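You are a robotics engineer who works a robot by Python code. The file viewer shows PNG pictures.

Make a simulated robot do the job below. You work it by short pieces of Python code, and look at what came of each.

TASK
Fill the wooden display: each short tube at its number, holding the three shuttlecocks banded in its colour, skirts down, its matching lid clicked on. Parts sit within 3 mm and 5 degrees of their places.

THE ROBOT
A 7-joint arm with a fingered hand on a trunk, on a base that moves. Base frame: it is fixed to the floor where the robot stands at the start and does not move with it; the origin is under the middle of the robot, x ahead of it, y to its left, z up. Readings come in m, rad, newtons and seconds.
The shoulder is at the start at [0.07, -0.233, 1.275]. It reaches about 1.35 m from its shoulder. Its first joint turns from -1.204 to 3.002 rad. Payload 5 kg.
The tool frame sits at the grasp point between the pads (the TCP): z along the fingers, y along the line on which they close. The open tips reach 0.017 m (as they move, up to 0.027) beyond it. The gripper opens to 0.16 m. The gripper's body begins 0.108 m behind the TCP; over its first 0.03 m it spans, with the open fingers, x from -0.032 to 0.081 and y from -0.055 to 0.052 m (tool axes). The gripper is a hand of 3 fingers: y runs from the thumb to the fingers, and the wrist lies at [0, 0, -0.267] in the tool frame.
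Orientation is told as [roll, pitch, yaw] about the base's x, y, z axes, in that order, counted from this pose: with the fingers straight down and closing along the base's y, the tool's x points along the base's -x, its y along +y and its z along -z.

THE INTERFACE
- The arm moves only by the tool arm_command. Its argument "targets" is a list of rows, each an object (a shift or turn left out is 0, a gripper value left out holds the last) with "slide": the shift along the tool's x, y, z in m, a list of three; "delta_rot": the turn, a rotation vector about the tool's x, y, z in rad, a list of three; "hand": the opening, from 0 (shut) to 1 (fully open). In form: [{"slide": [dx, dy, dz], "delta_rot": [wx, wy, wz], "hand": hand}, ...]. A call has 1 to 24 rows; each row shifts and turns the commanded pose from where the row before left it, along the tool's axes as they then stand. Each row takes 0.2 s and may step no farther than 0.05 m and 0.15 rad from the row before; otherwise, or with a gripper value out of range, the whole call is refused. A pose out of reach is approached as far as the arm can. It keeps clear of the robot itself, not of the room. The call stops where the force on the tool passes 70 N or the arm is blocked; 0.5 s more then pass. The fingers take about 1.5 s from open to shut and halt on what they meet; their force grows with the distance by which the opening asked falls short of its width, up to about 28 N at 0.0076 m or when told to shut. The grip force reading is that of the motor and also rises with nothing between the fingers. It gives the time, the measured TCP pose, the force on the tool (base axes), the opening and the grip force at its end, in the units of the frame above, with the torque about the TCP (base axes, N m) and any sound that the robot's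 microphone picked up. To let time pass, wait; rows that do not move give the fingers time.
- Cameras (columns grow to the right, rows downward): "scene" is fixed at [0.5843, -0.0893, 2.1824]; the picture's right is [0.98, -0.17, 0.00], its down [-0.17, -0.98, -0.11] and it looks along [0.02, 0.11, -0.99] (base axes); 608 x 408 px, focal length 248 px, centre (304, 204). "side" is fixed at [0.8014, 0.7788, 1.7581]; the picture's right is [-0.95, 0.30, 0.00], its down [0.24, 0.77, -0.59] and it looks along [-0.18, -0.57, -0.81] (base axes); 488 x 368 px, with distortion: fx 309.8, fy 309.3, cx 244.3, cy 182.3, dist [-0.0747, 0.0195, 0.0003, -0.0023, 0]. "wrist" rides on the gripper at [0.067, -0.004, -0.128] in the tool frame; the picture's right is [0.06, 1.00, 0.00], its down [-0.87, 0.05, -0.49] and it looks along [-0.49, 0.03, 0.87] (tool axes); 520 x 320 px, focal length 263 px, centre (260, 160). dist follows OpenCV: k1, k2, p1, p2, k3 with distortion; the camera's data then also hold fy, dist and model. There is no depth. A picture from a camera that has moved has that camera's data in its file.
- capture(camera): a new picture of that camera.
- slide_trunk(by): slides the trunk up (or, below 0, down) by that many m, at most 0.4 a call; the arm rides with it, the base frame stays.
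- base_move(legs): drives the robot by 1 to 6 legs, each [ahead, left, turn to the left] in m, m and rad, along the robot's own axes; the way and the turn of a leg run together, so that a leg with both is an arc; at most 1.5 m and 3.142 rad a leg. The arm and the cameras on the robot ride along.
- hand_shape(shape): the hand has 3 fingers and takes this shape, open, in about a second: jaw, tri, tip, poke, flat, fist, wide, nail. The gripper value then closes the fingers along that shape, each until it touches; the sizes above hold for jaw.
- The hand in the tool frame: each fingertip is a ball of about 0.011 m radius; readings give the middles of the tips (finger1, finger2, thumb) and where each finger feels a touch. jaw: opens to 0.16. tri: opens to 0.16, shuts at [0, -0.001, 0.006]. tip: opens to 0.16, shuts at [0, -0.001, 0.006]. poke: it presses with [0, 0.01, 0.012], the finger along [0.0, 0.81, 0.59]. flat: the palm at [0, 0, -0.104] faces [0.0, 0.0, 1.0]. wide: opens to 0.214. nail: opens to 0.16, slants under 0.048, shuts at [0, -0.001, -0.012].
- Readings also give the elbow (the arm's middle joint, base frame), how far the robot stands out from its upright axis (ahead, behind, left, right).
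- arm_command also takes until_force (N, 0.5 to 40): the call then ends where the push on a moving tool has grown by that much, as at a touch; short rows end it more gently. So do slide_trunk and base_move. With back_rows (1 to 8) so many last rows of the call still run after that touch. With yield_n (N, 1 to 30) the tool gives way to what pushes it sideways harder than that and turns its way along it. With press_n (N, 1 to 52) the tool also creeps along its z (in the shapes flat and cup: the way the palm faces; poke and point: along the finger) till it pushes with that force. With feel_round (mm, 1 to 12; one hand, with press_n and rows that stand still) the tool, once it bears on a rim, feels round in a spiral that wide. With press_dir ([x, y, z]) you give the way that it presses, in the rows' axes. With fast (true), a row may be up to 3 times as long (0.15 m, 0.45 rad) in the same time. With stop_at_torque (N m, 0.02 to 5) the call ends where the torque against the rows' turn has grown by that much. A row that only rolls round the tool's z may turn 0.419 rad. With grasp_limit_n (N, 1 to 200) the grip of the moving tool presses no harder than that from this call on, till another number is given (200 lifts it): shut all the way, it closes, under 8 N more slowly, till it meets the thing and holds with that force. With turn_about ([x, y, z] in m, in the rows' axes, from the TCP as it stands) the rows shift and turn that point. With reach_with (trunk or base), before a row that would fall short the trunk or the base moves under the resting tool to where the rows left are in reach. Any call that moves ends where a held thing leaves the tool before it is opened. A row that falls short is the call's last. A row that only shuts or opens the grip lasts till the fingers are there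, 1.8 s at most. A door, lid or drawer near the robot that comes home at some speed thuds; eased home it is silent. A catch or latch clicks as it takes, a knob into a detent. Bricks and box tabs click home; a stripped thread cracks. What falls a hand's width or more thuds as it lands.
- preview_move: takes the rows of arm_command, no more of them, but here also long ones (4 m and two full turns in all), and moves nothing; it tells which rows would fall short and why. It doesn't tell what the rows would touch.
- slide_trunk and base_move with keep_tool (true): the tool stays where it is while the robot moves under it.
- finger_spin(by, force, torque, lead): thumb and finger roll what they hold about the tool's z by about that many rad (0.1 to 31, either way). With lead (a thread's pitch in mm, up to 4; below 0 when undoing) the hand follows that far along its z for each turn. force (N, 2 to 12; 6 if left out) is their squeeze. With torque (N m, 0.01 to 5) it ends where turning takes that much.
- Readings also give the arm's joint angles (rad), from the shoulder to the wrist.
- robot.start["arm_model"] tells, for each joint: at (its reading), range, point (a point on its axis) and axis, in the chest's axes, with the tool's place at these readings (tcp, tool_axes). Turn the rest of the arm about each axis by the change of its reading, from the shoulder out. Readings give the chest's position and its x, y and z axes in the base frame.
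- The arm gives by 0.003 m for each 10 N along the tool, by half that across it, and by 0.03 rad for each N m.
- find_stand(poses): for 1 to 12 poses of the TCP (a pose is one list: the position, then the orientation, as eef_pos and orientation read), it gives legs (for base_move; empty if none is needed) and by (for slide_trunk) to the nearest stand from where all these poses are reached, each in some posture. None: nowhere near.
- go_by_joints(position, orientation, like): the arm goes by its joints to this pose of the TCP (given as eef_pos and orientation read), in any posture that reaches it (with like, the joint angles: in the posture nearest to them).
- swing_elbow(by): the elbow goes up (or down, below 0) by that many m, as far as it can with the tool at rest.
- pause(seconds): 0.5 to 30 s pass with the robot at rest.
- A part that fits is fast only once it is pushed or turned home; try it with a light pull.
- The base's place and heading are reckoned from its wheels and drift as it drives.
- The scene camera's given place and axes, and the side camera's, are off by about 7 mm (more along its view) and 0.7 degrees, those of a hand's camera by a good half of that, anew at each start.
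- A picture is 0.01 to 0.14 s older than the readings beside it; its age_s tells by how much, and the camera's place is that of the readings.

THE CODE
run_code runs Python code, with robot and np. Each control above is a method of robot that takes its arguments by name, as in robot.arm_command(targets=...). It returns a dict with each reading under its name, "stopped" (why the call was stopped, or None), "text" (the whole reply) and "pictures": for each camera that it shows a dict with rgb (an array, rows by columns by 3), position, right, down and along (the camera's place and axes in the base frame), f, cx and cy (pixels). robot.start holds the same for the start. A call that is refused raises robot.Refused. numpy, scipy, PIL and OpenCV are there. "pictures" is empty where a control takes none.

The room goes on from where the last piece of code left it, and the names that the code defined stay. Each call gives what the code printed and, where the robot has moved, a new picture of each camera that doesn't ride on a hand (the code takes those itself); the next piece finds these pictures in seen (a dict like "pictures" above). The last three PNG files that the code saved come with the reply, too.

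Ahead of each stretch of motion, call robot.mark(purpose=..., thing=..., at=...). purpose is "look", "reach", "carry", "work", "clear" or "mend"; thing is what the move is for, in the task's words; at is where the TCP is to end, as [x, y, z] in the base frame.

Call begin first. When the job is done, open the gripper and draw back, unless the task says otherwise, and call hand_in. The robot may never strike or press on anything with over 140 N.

Request:
begin()

```text
The code runs in /workdir/runs/start0.
time: 0.0
eef_pos: [0.4047, 0.4267, 1.2268]
orientation: [0.0, -0.001, -0.001]
force: [0.7, 0.2, 1.2]
ft_torque: [0.01, -0.01, 0.01]
grip_width: 0.1598
grasp_force: 0.0
shape: jaw
fingertips: [[0.0151, 0.0905, 0.0073], [-0.0147, 0.09, 0.0069], [0.0002, -0.0922, 0.0056]]
joint angles: [2.22, -0.356, -1.424, 1.569, -1.461, 0.6, 2.005]
elbow: [0.4767, -0.0013, 1.5904]
trunk travel left (down, up): [-0.665, 0.275]
robot x, y, heading: [-0.004, 0.0021, -0.003]
stands out: [0.579, 0.28, 0.53, 0.321]
chest position: [0.005, 0.0008, 1.2747]
chest axes: [[1.0, 0.0, -0.0034], [0.0, 1.0, -0.0005], [0.0034, 0.0005, 1.0]]
at 0 s; pictures: scene, side
```

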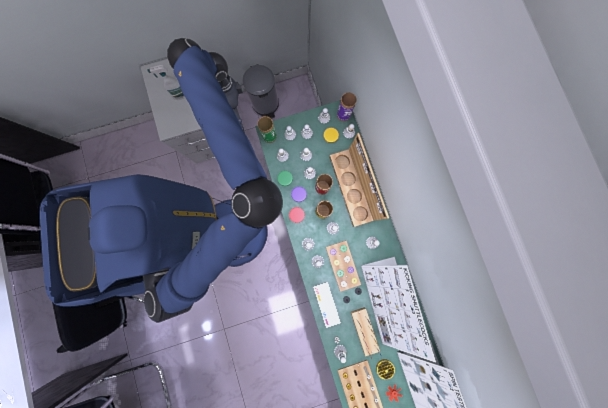

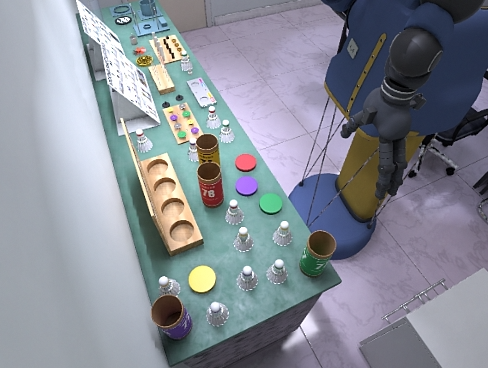

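```python
from PIL import Image
import cv2, json
print(robot.start.keys())
print(robot.start['text'])
for k,v in robot.start['pictures'].items():
    print(k,{a:b for a,b in v.items() if a!='rgb'})
print(robot.start['arm_model'])
def crop(img,box,s,name):
    im=Image.fromarray(img).crop(box)
    im=im.resize((int(im.width*s),int(im.height*s)),Image.LANCZOS); im.save(name)
P=robot.start['pictures']
crop(P['scene']['rgb'],(245,80,405,290),6,'a.png')
crop(P['side']['rgb'],(110,100,350,350),5,'b.png')
w=robot.capture(camera='wrist')
print(w.keys())
print(w['text'])
Image.fromarray(w['pictures']['wrist']['rgb']).resize((1040,640)).save('c.png')
```

```text
dict_keys(['stopped', 'text', 'time', 'eef_pos', 'orientation', 'force', 'ft_torque', 'grip_width', 'grasp_force', 'shape', 'fingertips', 'joint angles', 'elbow', 'trunk travel left (down, up)', 'robot x, y, heading', 'stands out', 'chest position', 'chest axes', 'pictures', 'arm_model'])
time: 0.0
eef_pos: [0.4047, 0.4267, 1.2268]
orientation: [0.0, -0.001, -0.001]
force: [0.7, 0.2, 1.2]
ft_torque: [0.01, -0.01, 0.01]
grip_width: 0.1598
grasp_force: 0.0
shape: jaw
fingertips: [[0.0151, 0.0905, 0.0073], [-0.0147, 0.09, 0.0069], [0.0002, -0.0922, 0.0056]]
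joint angles: [2.22, -0.356, -1.424, 1.569, -1.461, 0.6, 2.005]
elbow: [0.4767, -0.0013, 1.5904]
trunk travel left (down, up): [-0.665, 0.275]
robot x, y, heading: [-0.004, 0.0021, -0.003]
stands out: [0.579, 0.28, 0.53, 0.321]
chest position: [0.005, 0.0008, 1.2747]
chest axes: [[1.0, 0.0, -0.0034], [0.0, 1.0, -0.0005], [0.0034, 0.0005, 1.0]]
scene {'position': array([ 0.5843, -0.0893,  2.1824]), 'right': array([ 0.9848, -0.1735,  0.    ]), 'down': array([-0.1725, -0.9787, -0.1112]), 'along': array([ 0.0193,  0.1096, -0.9938]), 'f': 247.6, 'cx': 304.0, 'cy': 204.0, 'age_s': 0.047}
wrist {'position': array([0.3368, 0.422 , 1.3536]), 'right': array([-6.26e-02,  9.98e-01, -5.00e-04]), 'down': array([0.8699, 0.0548, 0.4902]), 'along': array([ 0.4892,  0.0303, -0.8716]), 'f': 262.9, 'cx': 260.0, 'cy': 160.0, 'age_s': 0.047}
side {'position': array([0.8014, 0.7788, 1.7581]), 'right': array([-0.9541,  0.2994,  0.    ]), 'down': array([ 0.2411,  0.7683, -0.593 ]), 'along': array([-0.1775, -0.5658, -0.8052]), 'f': 309.8, 'cx': 244.3, 'cy': 182.3, 'fy': 309.3, 'dist': array([-0.0747,  0.0195,  0.0003, -0.0023,  0.    ]), 'model': 'radial', 'age_s': 0.032}
{'at': [2.22023, -0.35587, -1.42436, 1.56923, -1.46067, 0.60039, 2.00469], 'range': [[-1.15192, 2.96706], [-0.40143, 2.56563], [-2.56563, 2.56563], [0.03491, 2.51327], [-1.46608, 1.46608], [-2.00713, 2.00713], [-3.00197, 3.00197]], 'point': [[0.0656, -0.146, 0.0007], [0.0656, -0.2339, 0.0006], [0.1911, -0.1752, 0.0966], [0.4701, -0.0034, 0.317], [0.345, 0.4033, 0.2994], [0.3937, 0.4257, 0.2219], [0.3941, 0.4257, 0.1669]], 'axis': [[0.0, -1.0, -0.0005], [0.6074, 0.0004, -0.7944], [0.7446, 0.3481, 0.5695], [-0.5606, -0.1371, 0.8167], [0.7452, 0.3466, 0.5697], [-0.4206, 0.9072, -0.0019], [0.006, 0.0008, -1.0]], 'slides': [False, False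, False, False, False, False, False], 'tcp': [0.3954, 0.4259, -0.0448], 'tool_axes': [[-1.0, -0.0001, -0.006], [-0.0001, 1.0, 0.0008], [0.006, 0.0008, -1.0]]}
dict_keys(['stopped', 'text', 'taken', 'pictures'])
taken
at 0 s; pictures: a.png, b.png, c.png
```

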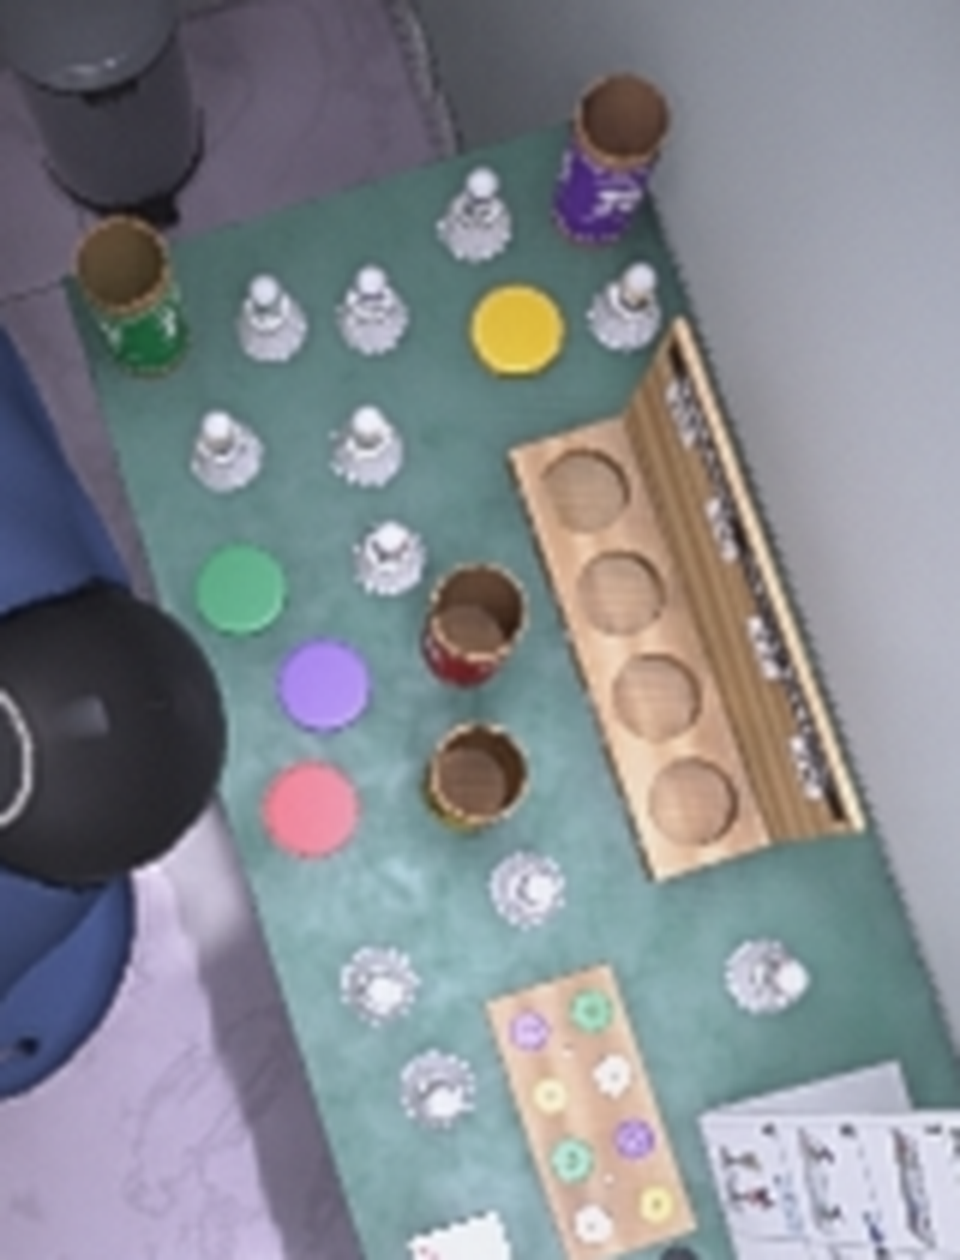

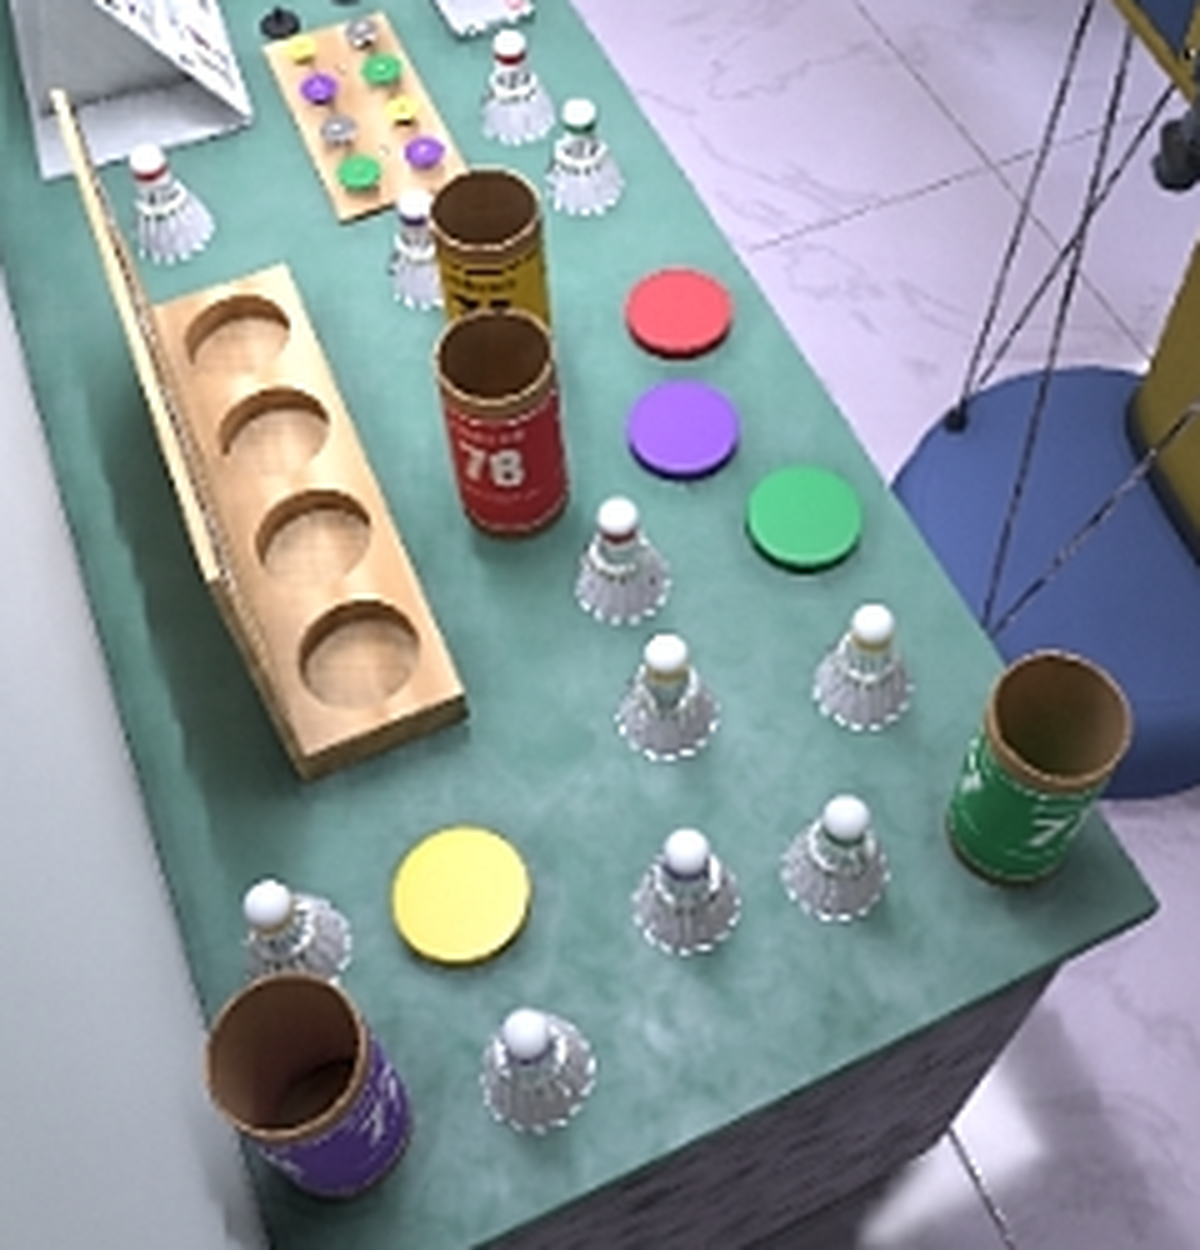

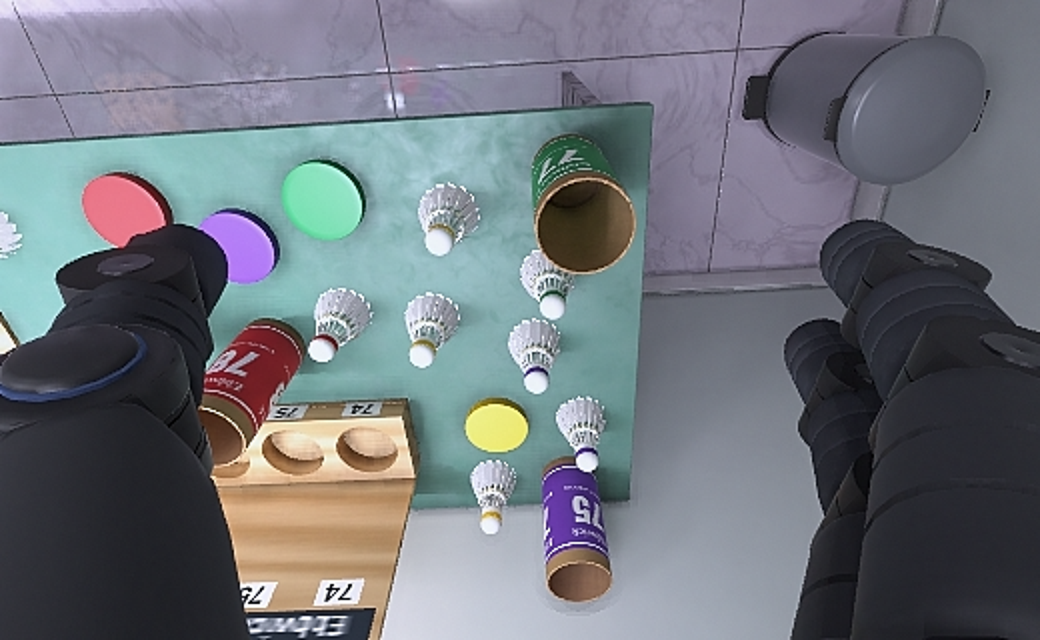

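```python
P=dict(robot.start['pictures'])
W0=w['pictures']['wrist']
print({a:b for a,b in W0.items() if a!='rgb'})
crop(W0['rgb'],(90,50,340,320),5,'a.png')
crop(P['side']['rgb'],(120,105,240,260),8,'b.png')
crop(P['side']['rgb'],(140,190,350,350),6,'c.png')
```

```text
{'position': array([0.3368, 0.422 , 1.3536]), 'right': array([-6.26e-02,  9.98e-01, -5.00e-04]), 'down': array([0.8699, 0.0548, 0.4902]), 'along': array([ 0.4892,  0.0303, -0.8716]), 'f': 262.9, 'cx': 260.0, 'cy': 160.0, 'age_s': 0.047}
at 0 s; pictures: a.png, b.png, c.png
```

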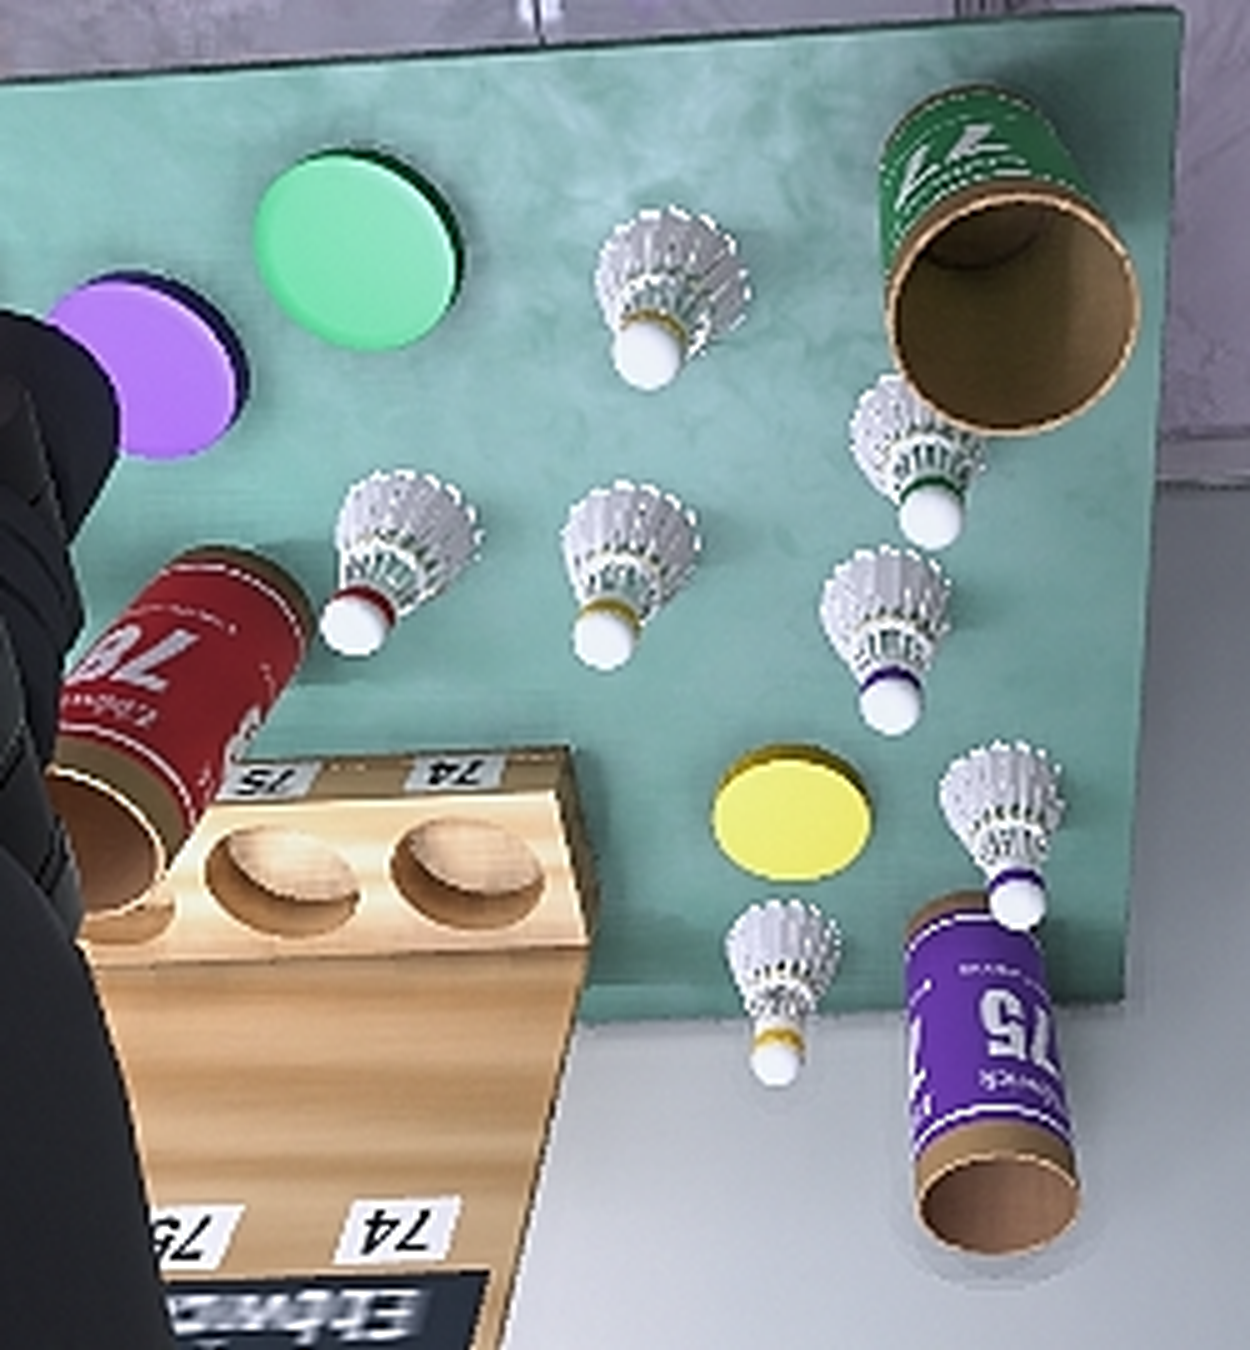

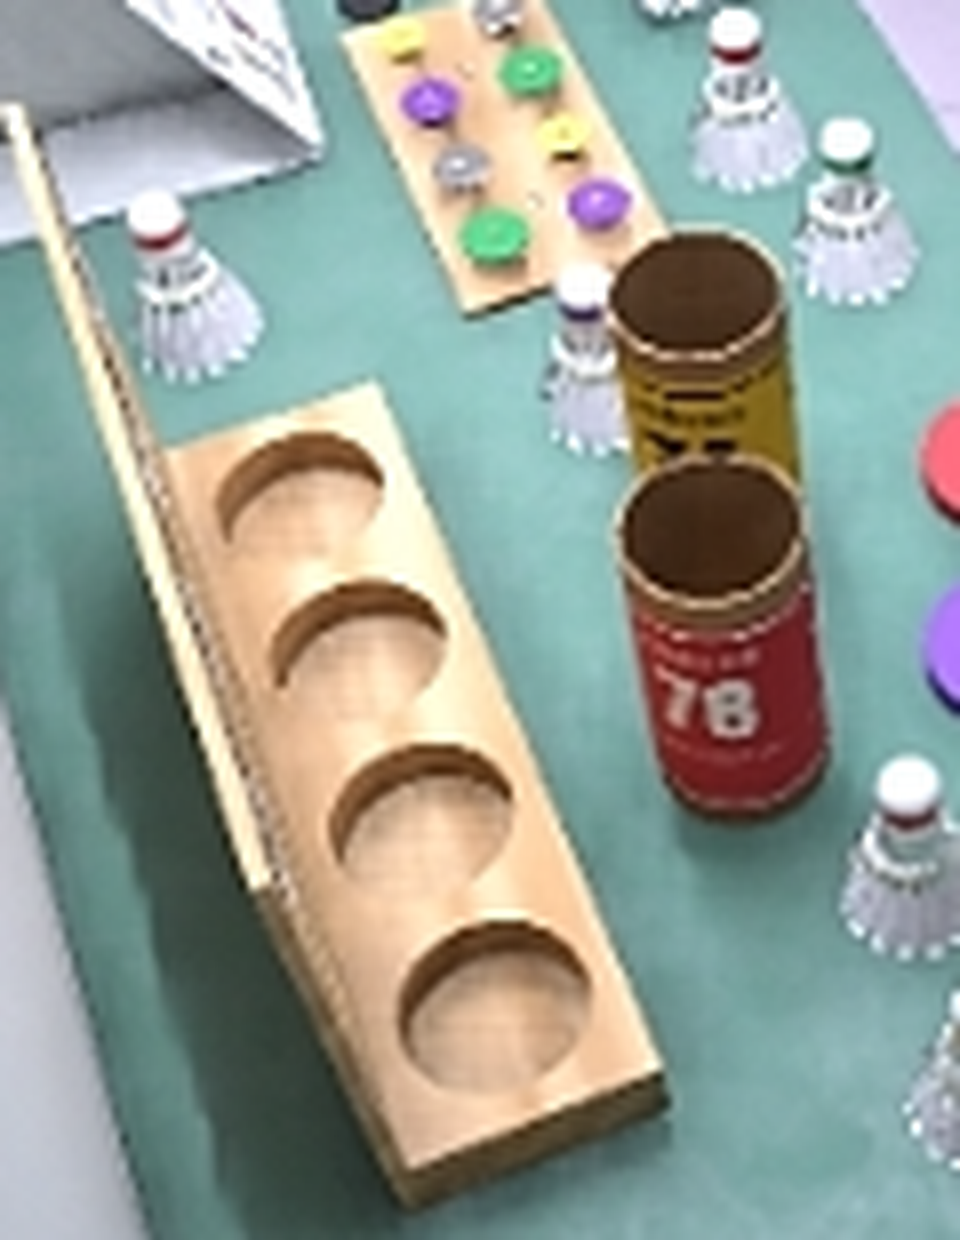

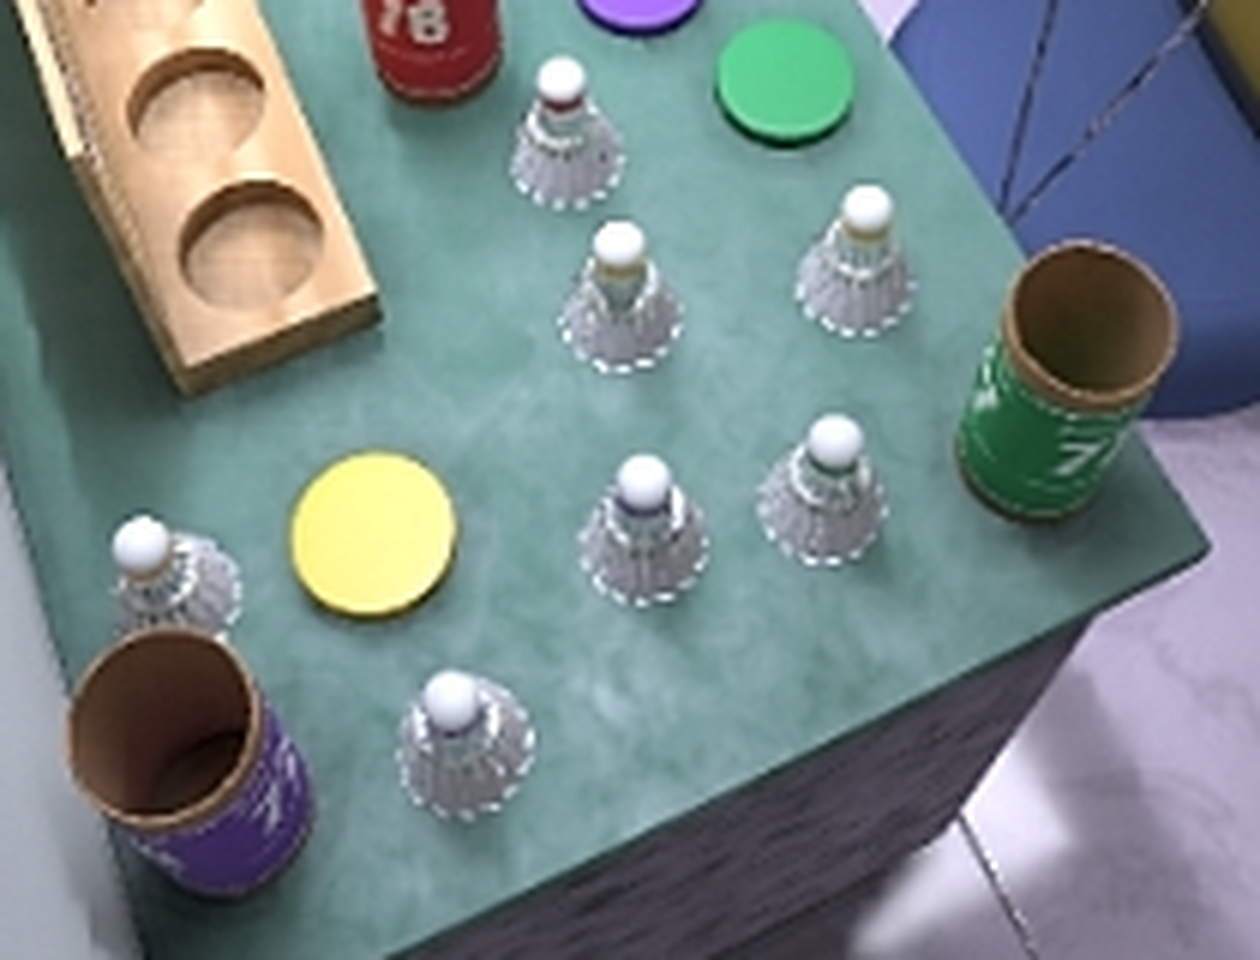

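```python
from scipy.spatial.transform import Rotation as Rot
from scipy.optimize import least_squares
def camR(c):
    R=np.stack([c['right'],c['down'],c['along']],1); U,_,Vt=np.linalg.svd(R); return U@Vt
def proj(c,X,d=None):
    R=camR(c); p=np.array(c['position'],float)
    if d is not None:
        p=p+R@d[:3]; R=R@Rot.from_rotvec(d[3:6]).as_matrix()
    q=(np.atleast_2d(X)-p)@R
    x=q[:,0]/q[:,2]; y=q[:,1]/q[:,2]
    if 'dist' in c:
        k1,k2,p1,p2,k3=c['dist']; r2=x*x+y*y; s=1+k1*r2+k2*r2*r2+k3*r2**3
        x,y=x*s+2*p1*x*y+p2*(r2+2*x*x), y*s+p1*(r2+2*y*y)+2*p2*x*y
    return np.stack([c['f']*x+c['cx'],c.get('fy',c['f'])*y+c['cy']],1)
def ray(c,uv,d=None):
    R=camR(c); p=np.array(c['position'],float)
    if d is not None:
        p=p+R@d[:3]; R=R@Rot.from_rotvec(d[3:6]).as_matrix()
    x=(uv[0]-c['cx'])/c['f']; y=(uv[1]-c['cy'])/c.get('fy',c['f'])
    if 'dist' in c:
        x,y=cv2.undistortPoints(np.array([[[x,y]]],float),np.eye(3),np.array(c['dist'],float))[0,0]
    v=R@np.array([x,y,1.]); return p,v/np.linalg.norm(v)
def onz(c,uv,z,d=None):
    p,v=ray(c,uv,d); return p+v*(z-p[2])/v[2]
sc=dict(Y1=(218,428),Y2=(368,422),R1=(391,538),G1=(264,292),P1=(371,282),P2=(483,184),Y3=(641,279),P3=(540,888),G2=(383,990),R3=(443,1100),R2=(791,975),
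 Lg=(241,589),Lp=(324,685),Lr=(311,808),Ly=(517,329),Tg=(122,262),Tp=(623,118),Tr=(477,612),Ty=(480,773),S1=(585,490),S2=(620,592),S3=(656,696),S4=(692,801),
 cF1=(510,452),cF2=(655,881),bT1=(680,318),bT2=(861,829),tab=(65,281))
sd=dict(Y1=(873,624),Y2=(666,654),R1=(618,516),G1=(846,817),P1=(686,851),P2=(526,1032),Y3=(267,903),P3=(413,203),G2=(578,114),R3=(509,46),R2=(148,160),
 Lg=(805,515),Lp=(683,427),Lr=(679,310),Ly=(461,893),Tg=(1058,718),Tp=(287,1053),Tr=(495,357),Ty=(486,210),S1=(360,655),S2=(313,540),S3=(273,433),S4=(238,340),
 cF1=(465,693),cF2=(286,263),bT1=(213,577),bT2=(58,91),tab=(1158,906))
wr=dict(Y1=(648,355),Y2=(605,637),R1=(354,624),G1=(931,516),P1=(891,704),P2=(1017,903),Y3=(775,1062),Lg=(356,253),Ly=(792,822),Tg=(1013,314),Tp=(998,1203),S1=(467,872),S2=(283,880),cF1=(556,792),tab=(1181,14))
obs=[]
for k,(x,y) in sc.items(): obs.append(('scene',k,(245+x/6,80+y/6)))
for k,(x,y) in sd.items(): obs.append(('side',k,(110+x/5,100+y/5)))
for k,(x,y) in wr.items(): obs.append(('wrist',k,(90+x/5,50+y/5)))
C={'scene':P['scene'],'side':P['side'],'wrist':W0}
names=list(sc)
def res(v):
    D={'scene':v[:6],'side':v[6:12],'wrist':v[12:18]}; X=v[18:].reshape(-1,3)
    r=[(proj(C[c],X[names.index(k)],D[c])[0]-uv)/0.4 for c,k,uv in obs]
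    r=list(np.concatenate(r))
    for c,s in (('scene',1),('side',1),('wrist',.55)):
        r+=list(D[c][:3]/(np.array([.005,.005,.008])*s))+list(D[c][3:]/(0.009*s))
    for grp in (names[:11],names[11:15],names[15:19],names[19:24]):
        z=X[[names.index(k) for k in grp],2]; r+=list((z-z.mean())/0.001)
    return np.array(r)
x0=np.concatenate([np.zeros(18)]+[onz(P['scene'],(245+sc[k][0]/6,80+sc[k][1]/6),0.85) for k in names])
s=least_squares(res,x0,loss='soft_l1')
print(s.x[:18].reshape(3,6).round(4), np.sqrt(np.mean(s.fun**2)))
X0=dict(zip(names,s.x[18:].reshape(-1,3)))
DC={'scene':s.x[:6],'side':s.x[6:12],'wrist':s.x[12:18]}
for k in names: print(k,X0[k].round(4))
crop(P['scene']['rgb'],(300,290,400,400),8,'a.png')
crop(P['side']['rgb'],(140,30,240,140),8,'b.png')
```

```text
[[-0.003   0.0024  0.0023 -0.006  -0.0057  0.0086]
 [-0.0008  0.0005 -0.002   0.0023  0.0028 -0.0002]
 [ 0.0003  0.0007  0.0002 -0.0011  0.002  -0.0053]] 0.3123309079474543
Y1 [0.5289 0.3552 0.8668]
Y2 [0.6634 0.3351 0.8664]
R1 [0.6638 0.2252 0.8667]
G1 [0.5928 0.4732 0.8666]
P1 [0.691  0.4644 0.8665]
P2 [0.8087 0.5378 0.8665]
Y3 [0.935  0.4216 0.8663]
P3 [ 0.736  -0.1082  0.8667]
G2 [ 0.5831 -0.1696  0.8666]
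R3 [ 0.6173 -0.2716  0.8665]
R2 [ 0.9351 -0.2224  0.8668]
Lg [0.5197 0.2194 0.7939]
Lp [0.5813 0.1157 0.7938]
Lr [0.5485 0.003  0.7939]
Ly [0.8269 0.4226 0.794 ]
Tg [0.4748 0.4836 0.9494]
Tp [0.926  0.5348 0.9496]
Tr [0.719  0.13   0.9493]
Ty [ 0.6941 -0.0039  0.9494]
S1 [0.8547 0.2483 0.8167]
S2 [0.8685 0.1472 0.8164]
S3 [0.8819 0.0454 0.8167]
S4 [ 0.8945 -0.0545  0.8165]
cF1 [0.7936 0.2985 0.8171]
cF2 [ 0.8455 -0.121   0.819 ]
bT1 [0.9078 0.3126 1.0517]
bT2 [ 0.9606 -0.1056  1.0498]
tab [0.4012 0.5616 0.7766]
at 0 s; pictures: a.png, b.png
```

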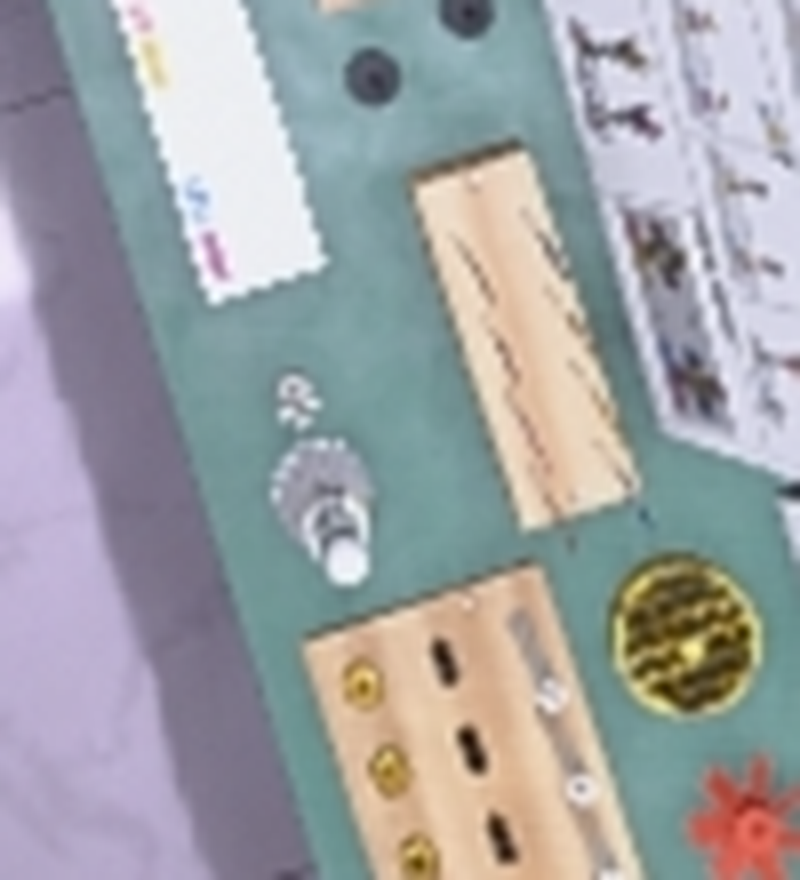

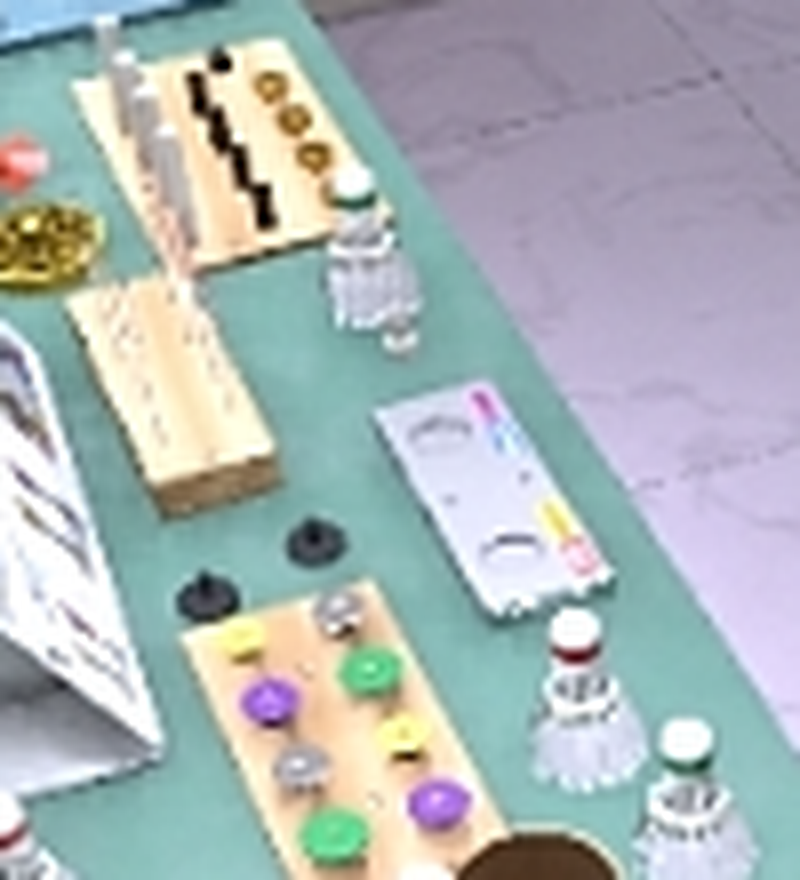

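```python
def tri(os_):
    A=np.zeros((3,3));b=np.zeros(3)
    for p,v in os_:
        M=np.eye(3)-np.outer(v,v);A+=M;b+=M@p
    return np.linalg.solve(A,b)
X0['G3']=tri([ray(C['scene'],(300+346/8,290+563/8),DC['scene']),ray(C['side'],(140+352/8,30+182/8),DC['side'])]);print(X0['G3'], onz(C['scene'],(300+346/8,290+563/8),.8665,DC['scene']))
from PIL import ImageDraw
def circ(c,r,z=None,n=72):
    t=np.linspace(0,2*np.pi,n); return np.stack([c[0]+r*np.cos(t),c[1]+r*np.sin(t),np.full(n,c[2] if z is None else z)],1)
def overlay(c,d,box,s,curves,name,dots=True):
    im=Image.fromarray(c['rgb']).crop(box); im=im.resize((int(im.width*s),int(im.height*s)),Image.BICUBIC); dr=ImageDraw.Draw(im)
    for X,col in curves:
        uv=(proj(c,X,d)-np.array(box[:2]))*s
        for u in uv: dr.ellipse([u[0]-1,u[1]-1,u[0]+1,u[1]+1],fill=col)
    im.save(name)
cv=[]
zt=0.780
for k in ['Tg','Tp','Tr','Ty']: cv+=[(circ(X0[k],0.039),'cyan'),(circ(X0[k],0.039,zt),'red')]
for k in ['Lg','Lp','Lr','Ly']: cv+=[(circ(X0[k],0.042),'blue'),(circ(X0[k],0.042,zt),'red')]
for k in ['S1','S2','S3','S4']: cv+=[(circ(X0[k],0.042),'blue'),(circ(X0[k],0.042,0.792),'red')]
for k in names[:11]: cv+=[(circ(X0[k],0.033,zt),'red'),(circ(X0[k],0.013,n=24),'blue')]
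overlay(C['wrist'],DC['wrist'],(90,50,340,320),5,cv,'a.png')
overlay(C['side'],DC['side'],(110,100,350,350),5,cv,'b.png')
overlay(C['scene'],DC['scene'],(245,80,405,290),6,cv,'c.png')
```

```text
[ 0.64835826 -0.7603914   0.86730159] [ 0.64801944 -0.76070317  0.8665    ]
at 0 s; pictures: a.png, b.png, c.png
```

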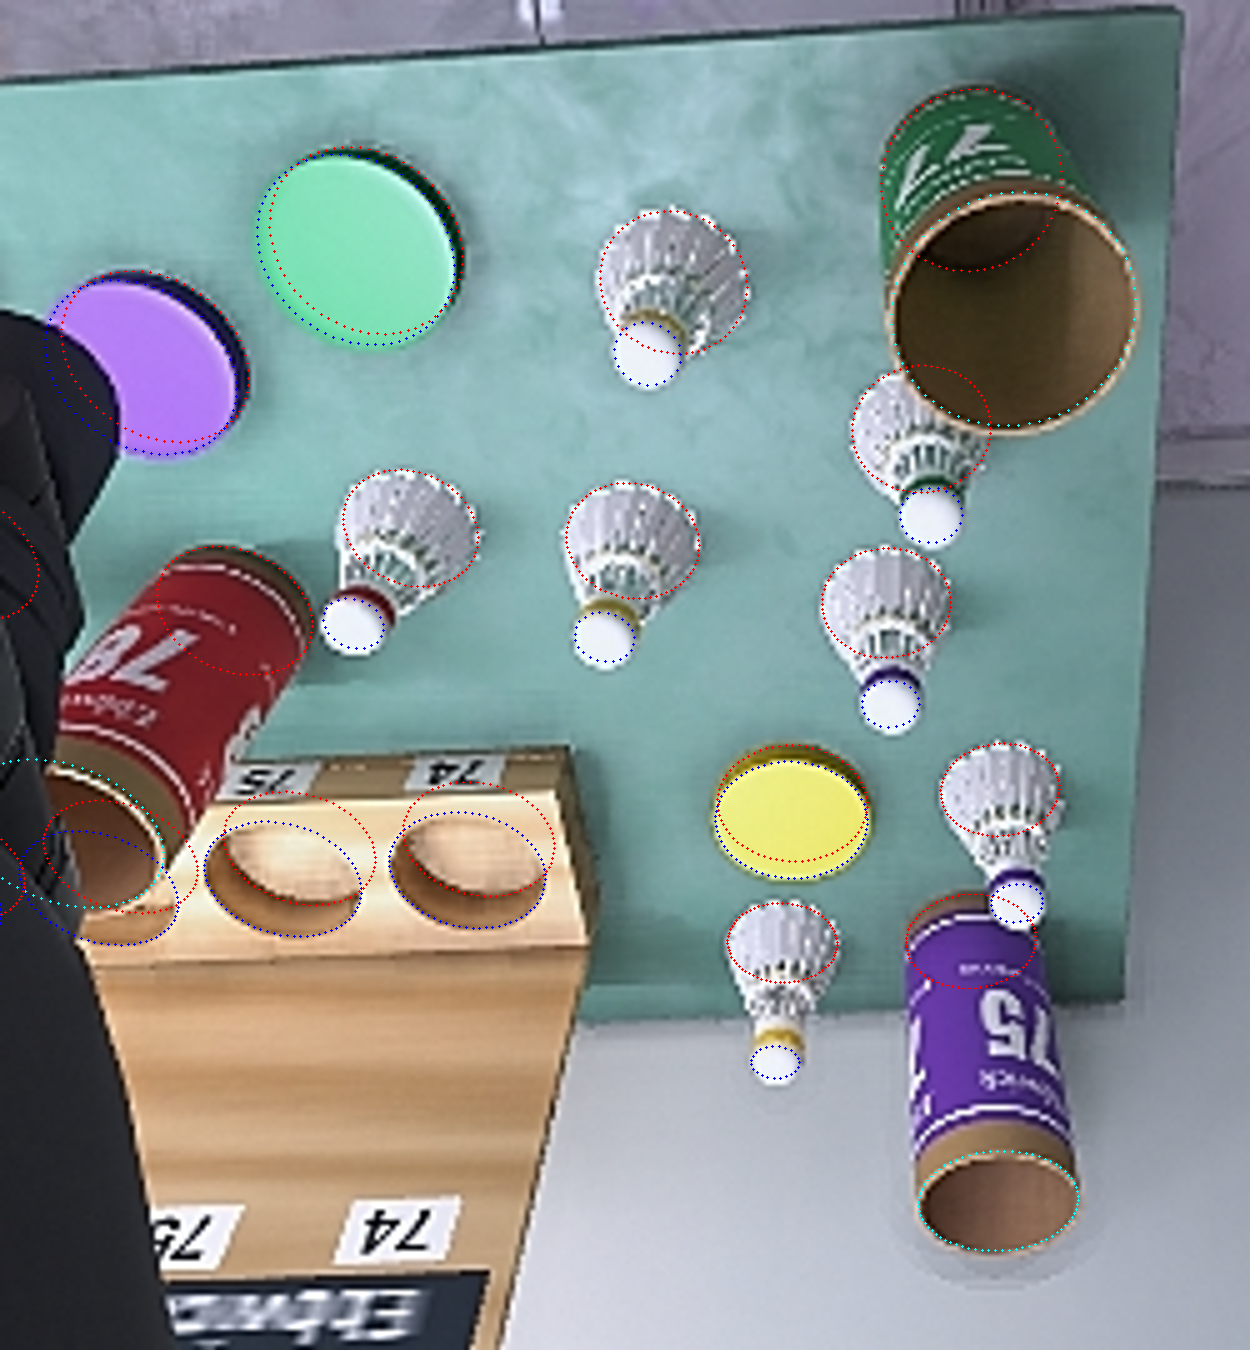

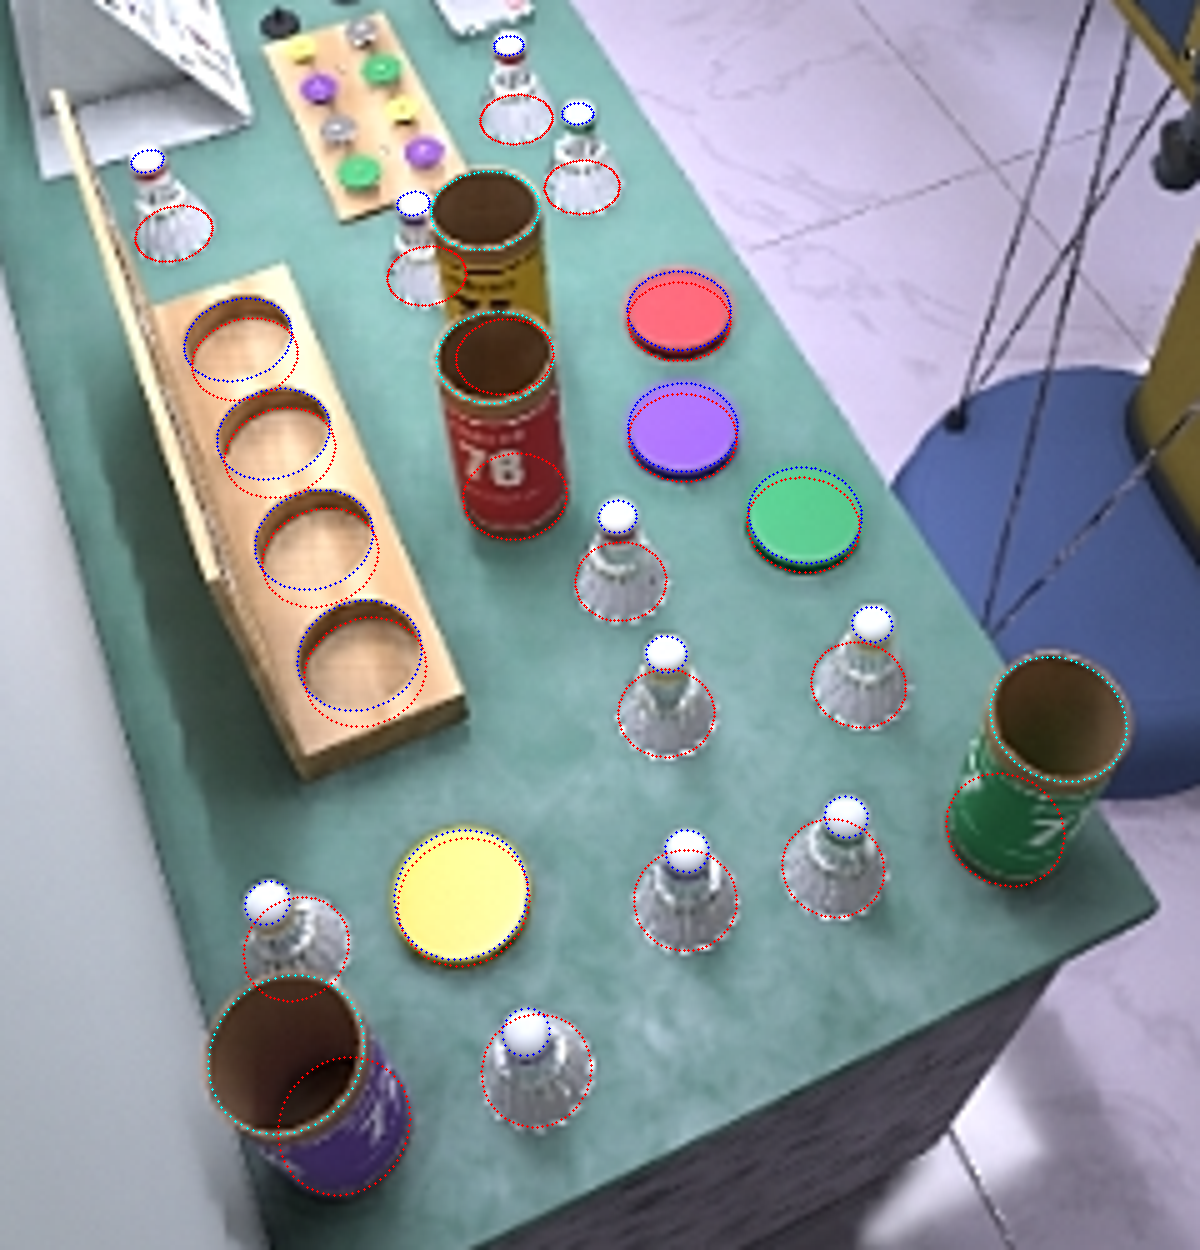

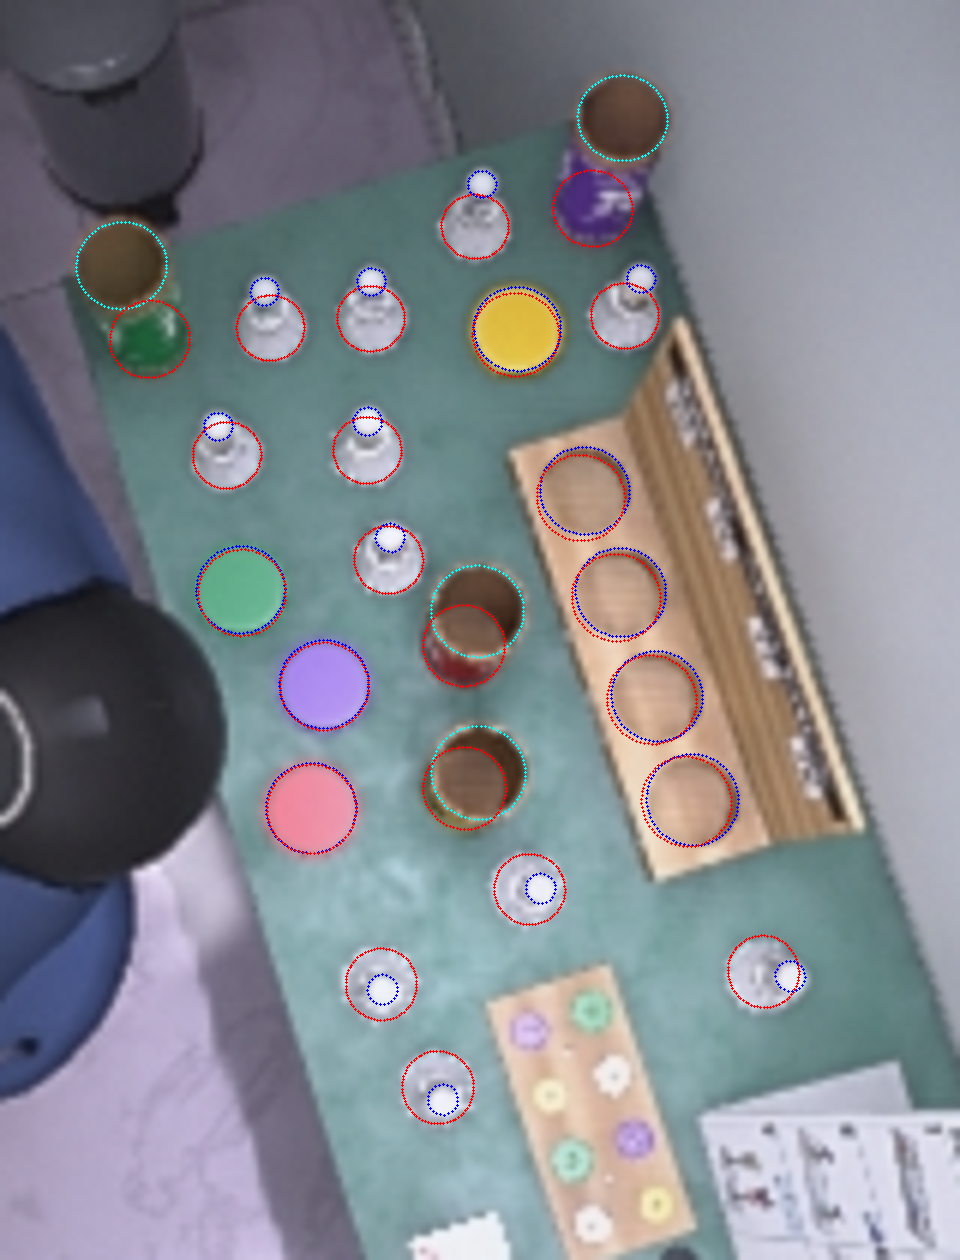

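```python
th=np.arctan2(X0['S4'][0]-X0['S1'][0],X0['S1'][1]-X0['S4'][1]); print(np.degrees(th))
U=np.array([np.cos(th),np.sin(th),0]);V=np.array([-np.sin(th),np.cos(th),0])
uv_=lambda p:np.round([p@U,p@V,p[2]],4)
for k in X0: print(k,uv_(X0[k]))
wz=lambda x,y,z:onz(C['wrist'],(90+x/5,50+y/5),z,DC['wrist'])
print('back',uv_(wz(1120,1000,.78)),uv_(wz(600,1020,.78)),'front',uv_(wz(1181,14,.78)),uv_(wz(5,85,.78)))
print('board foot',uv_(wz(588,943,.8165)),uv_(wz(110,965,.8165)),'front top',uv_(wz(556,792,.8165)))
sz=lambda x,y,z:onz(C['scene'],(x,y),z,DC['scene'])
print('wall floor', uv_(sz(307,70,0)), 'left wall',uv_(sz(250,84,0)),uv_(sz(100,131,0)), sz(250,84,0),sz(100,131,0))
print('base front',sz(267,240,0.15),sz(267,240,0.25))
print('bin',sz(262,100,0),'cab',[sz(*p,0.62).round(2) for p in [(140,66),(158,142),(205,130)]],sz(214,156,0))
for px in [(383,0),(547,408),(408,0),(595,408),(528,0),(608,160)]:
    p,v=ray(C['scene'],px,DC['scene']); 
    print(px,[uv_(p+v*((u-p@U)/(v@U))) for u in (0.75,0.85,0.95,1.05)])
crop(P['scene']['rgb'],(0,0,608,408),2.2,'a.png')
crop(P['side']['rgb'],(0,0,488,368),2.6,'b.png')
crop(P['side']['rgb'],(320,20,470,220),6,'c.png')
```

```text
7.490056216039563
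Y1 [0.5707 0.2832 0.8668]
Y2 [0.7014 0.2458 0.8664]
R1 [0.6875 0.1368 0.8667]
G1 [0.6494 0.3918 0.8666]
P1 [0.7456 0.3704 0.8665]
P2 [0.8719 0.4278 0.8665]
Y3 [0.9819 0.2961 0.8663]
P3 [ 0.7156 -0.2032  0.8667]
G2 [ 0.5561 -0.2441  0.8666]
R3 [ 0.5766 -0.3497  0.8665]
R2 [ 0.8981 -0.3424  0.8668]
Lg [0.5438 0.1497 0.7939]
Lp [0.5914 0.039  0.7938]
Lr [ 0.5442 -0.0685  0.7939]
Ly [0.875  0.3112 0.794 ]
Tg [0.5338 0.4176 0.9494]
Tp [0.9878 0.4096 0.9496]
Tr [0.7298 0.0352 0.9493]
Ty [ 0.6876 -0.0943  0.9494]
S1 [0.8798 0.1348 0.8167]
S2 [0.8803 0.0327 0.8164]
S3 [ 0.8803 -0.07    0.8167]
S4 [ 0.8798 -0.1707  0.8165]
cF1 [0.8257 0.1925 0.8171]
cF2 [ 0.8225 -0.2302  0.819 ]
bT1 [0.9408 0.1916 1.0517]
bT2 [ 0.9387 -0.2299  1.0498]
tab [0.471  0.5045 0.7766]
G3 [ 0.5437 -0.8384  0.8673]
back [1.0428 0.501  0.78  ] [1.0408 0.1759 0.78  ] front [0.4706 0.5039 0.78  ] [0.4679 0.0151 0.78  ]
board foot [0.937  0.1915 0.8165] [ 0.9375 -0.084   0.8165] front top [0.8276 0.1923 0.8165]
wall floor [1.038  1.2532 0.    ] left wall [0.4888 1.2869 0.    ] [-0.954   1.2786  0.    ] [0.31687706 1.33958909 0.        ] [-1.11254772  1.14330207  0.        ]
base front [ 0.25772631 -0.11176729  0.15      ] [ 0.27365072 -0.11073714  0.25      ]
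bin [0.40146099 1.16354826 0.        ] cab [array([-0.32,  1.2 ,  0.62]), array([-0.26,  0.65,  0.62]), array([0.05, 0.67, 0.62])] [-0.11392513  0.71715675  0.        ]
(383, 0) [array([0.75  , 0.084 , 1.8896]), array([0.85  , 0.2185, 1.7335]), array([0.95  , 0.3529, 1.5773]), array([1.05  , 0.4873, 1.4211])]
(547, 408) [array([ 0.75  , -0.4233,  1.894 ]), array([ 0.85  , -0.5618,  1.7401]), array([ 0.95  , -0.7003,  1.5863]), array([ 1.05  , -0.8388,  1.4325])]
(408, 0) [array([0.75  , 0.0401, 1.9305]), array([0.85  , 0.151 , 1.7964]), array([0.95  , 0.2618, 1.6622]), array([1.05  , 0.3726, 1.528 ])]
(595, 408) [array([ 0.75  , -0.3824,  1.9529]), array([ 0.85  , -0.499 ,  1.8307]), array([ 0.95  , -0.6156,  1.7086]), array([ 1.05  , -0.7321,  1.5864])]
(528, 0) [array([ 0.75  , -0.0675,  2.0309]), array([ 0.85  , -0.0146,  1.9507]), array([0.95  , 0.0383, 1.8705]), array([1.05  , 0.0912, 1.7904])]
(608, 160) [array([ 0.75  , -0.1819,  2.0334]), array([ 0.85  , -0.1905,  1.9547]), array([ 0.95  , -0.1991,  1.8759]), array([ 1.05  , -0.2078,  1.7971])]
at 0 s; pictures: a.png, b.png, c.png
```

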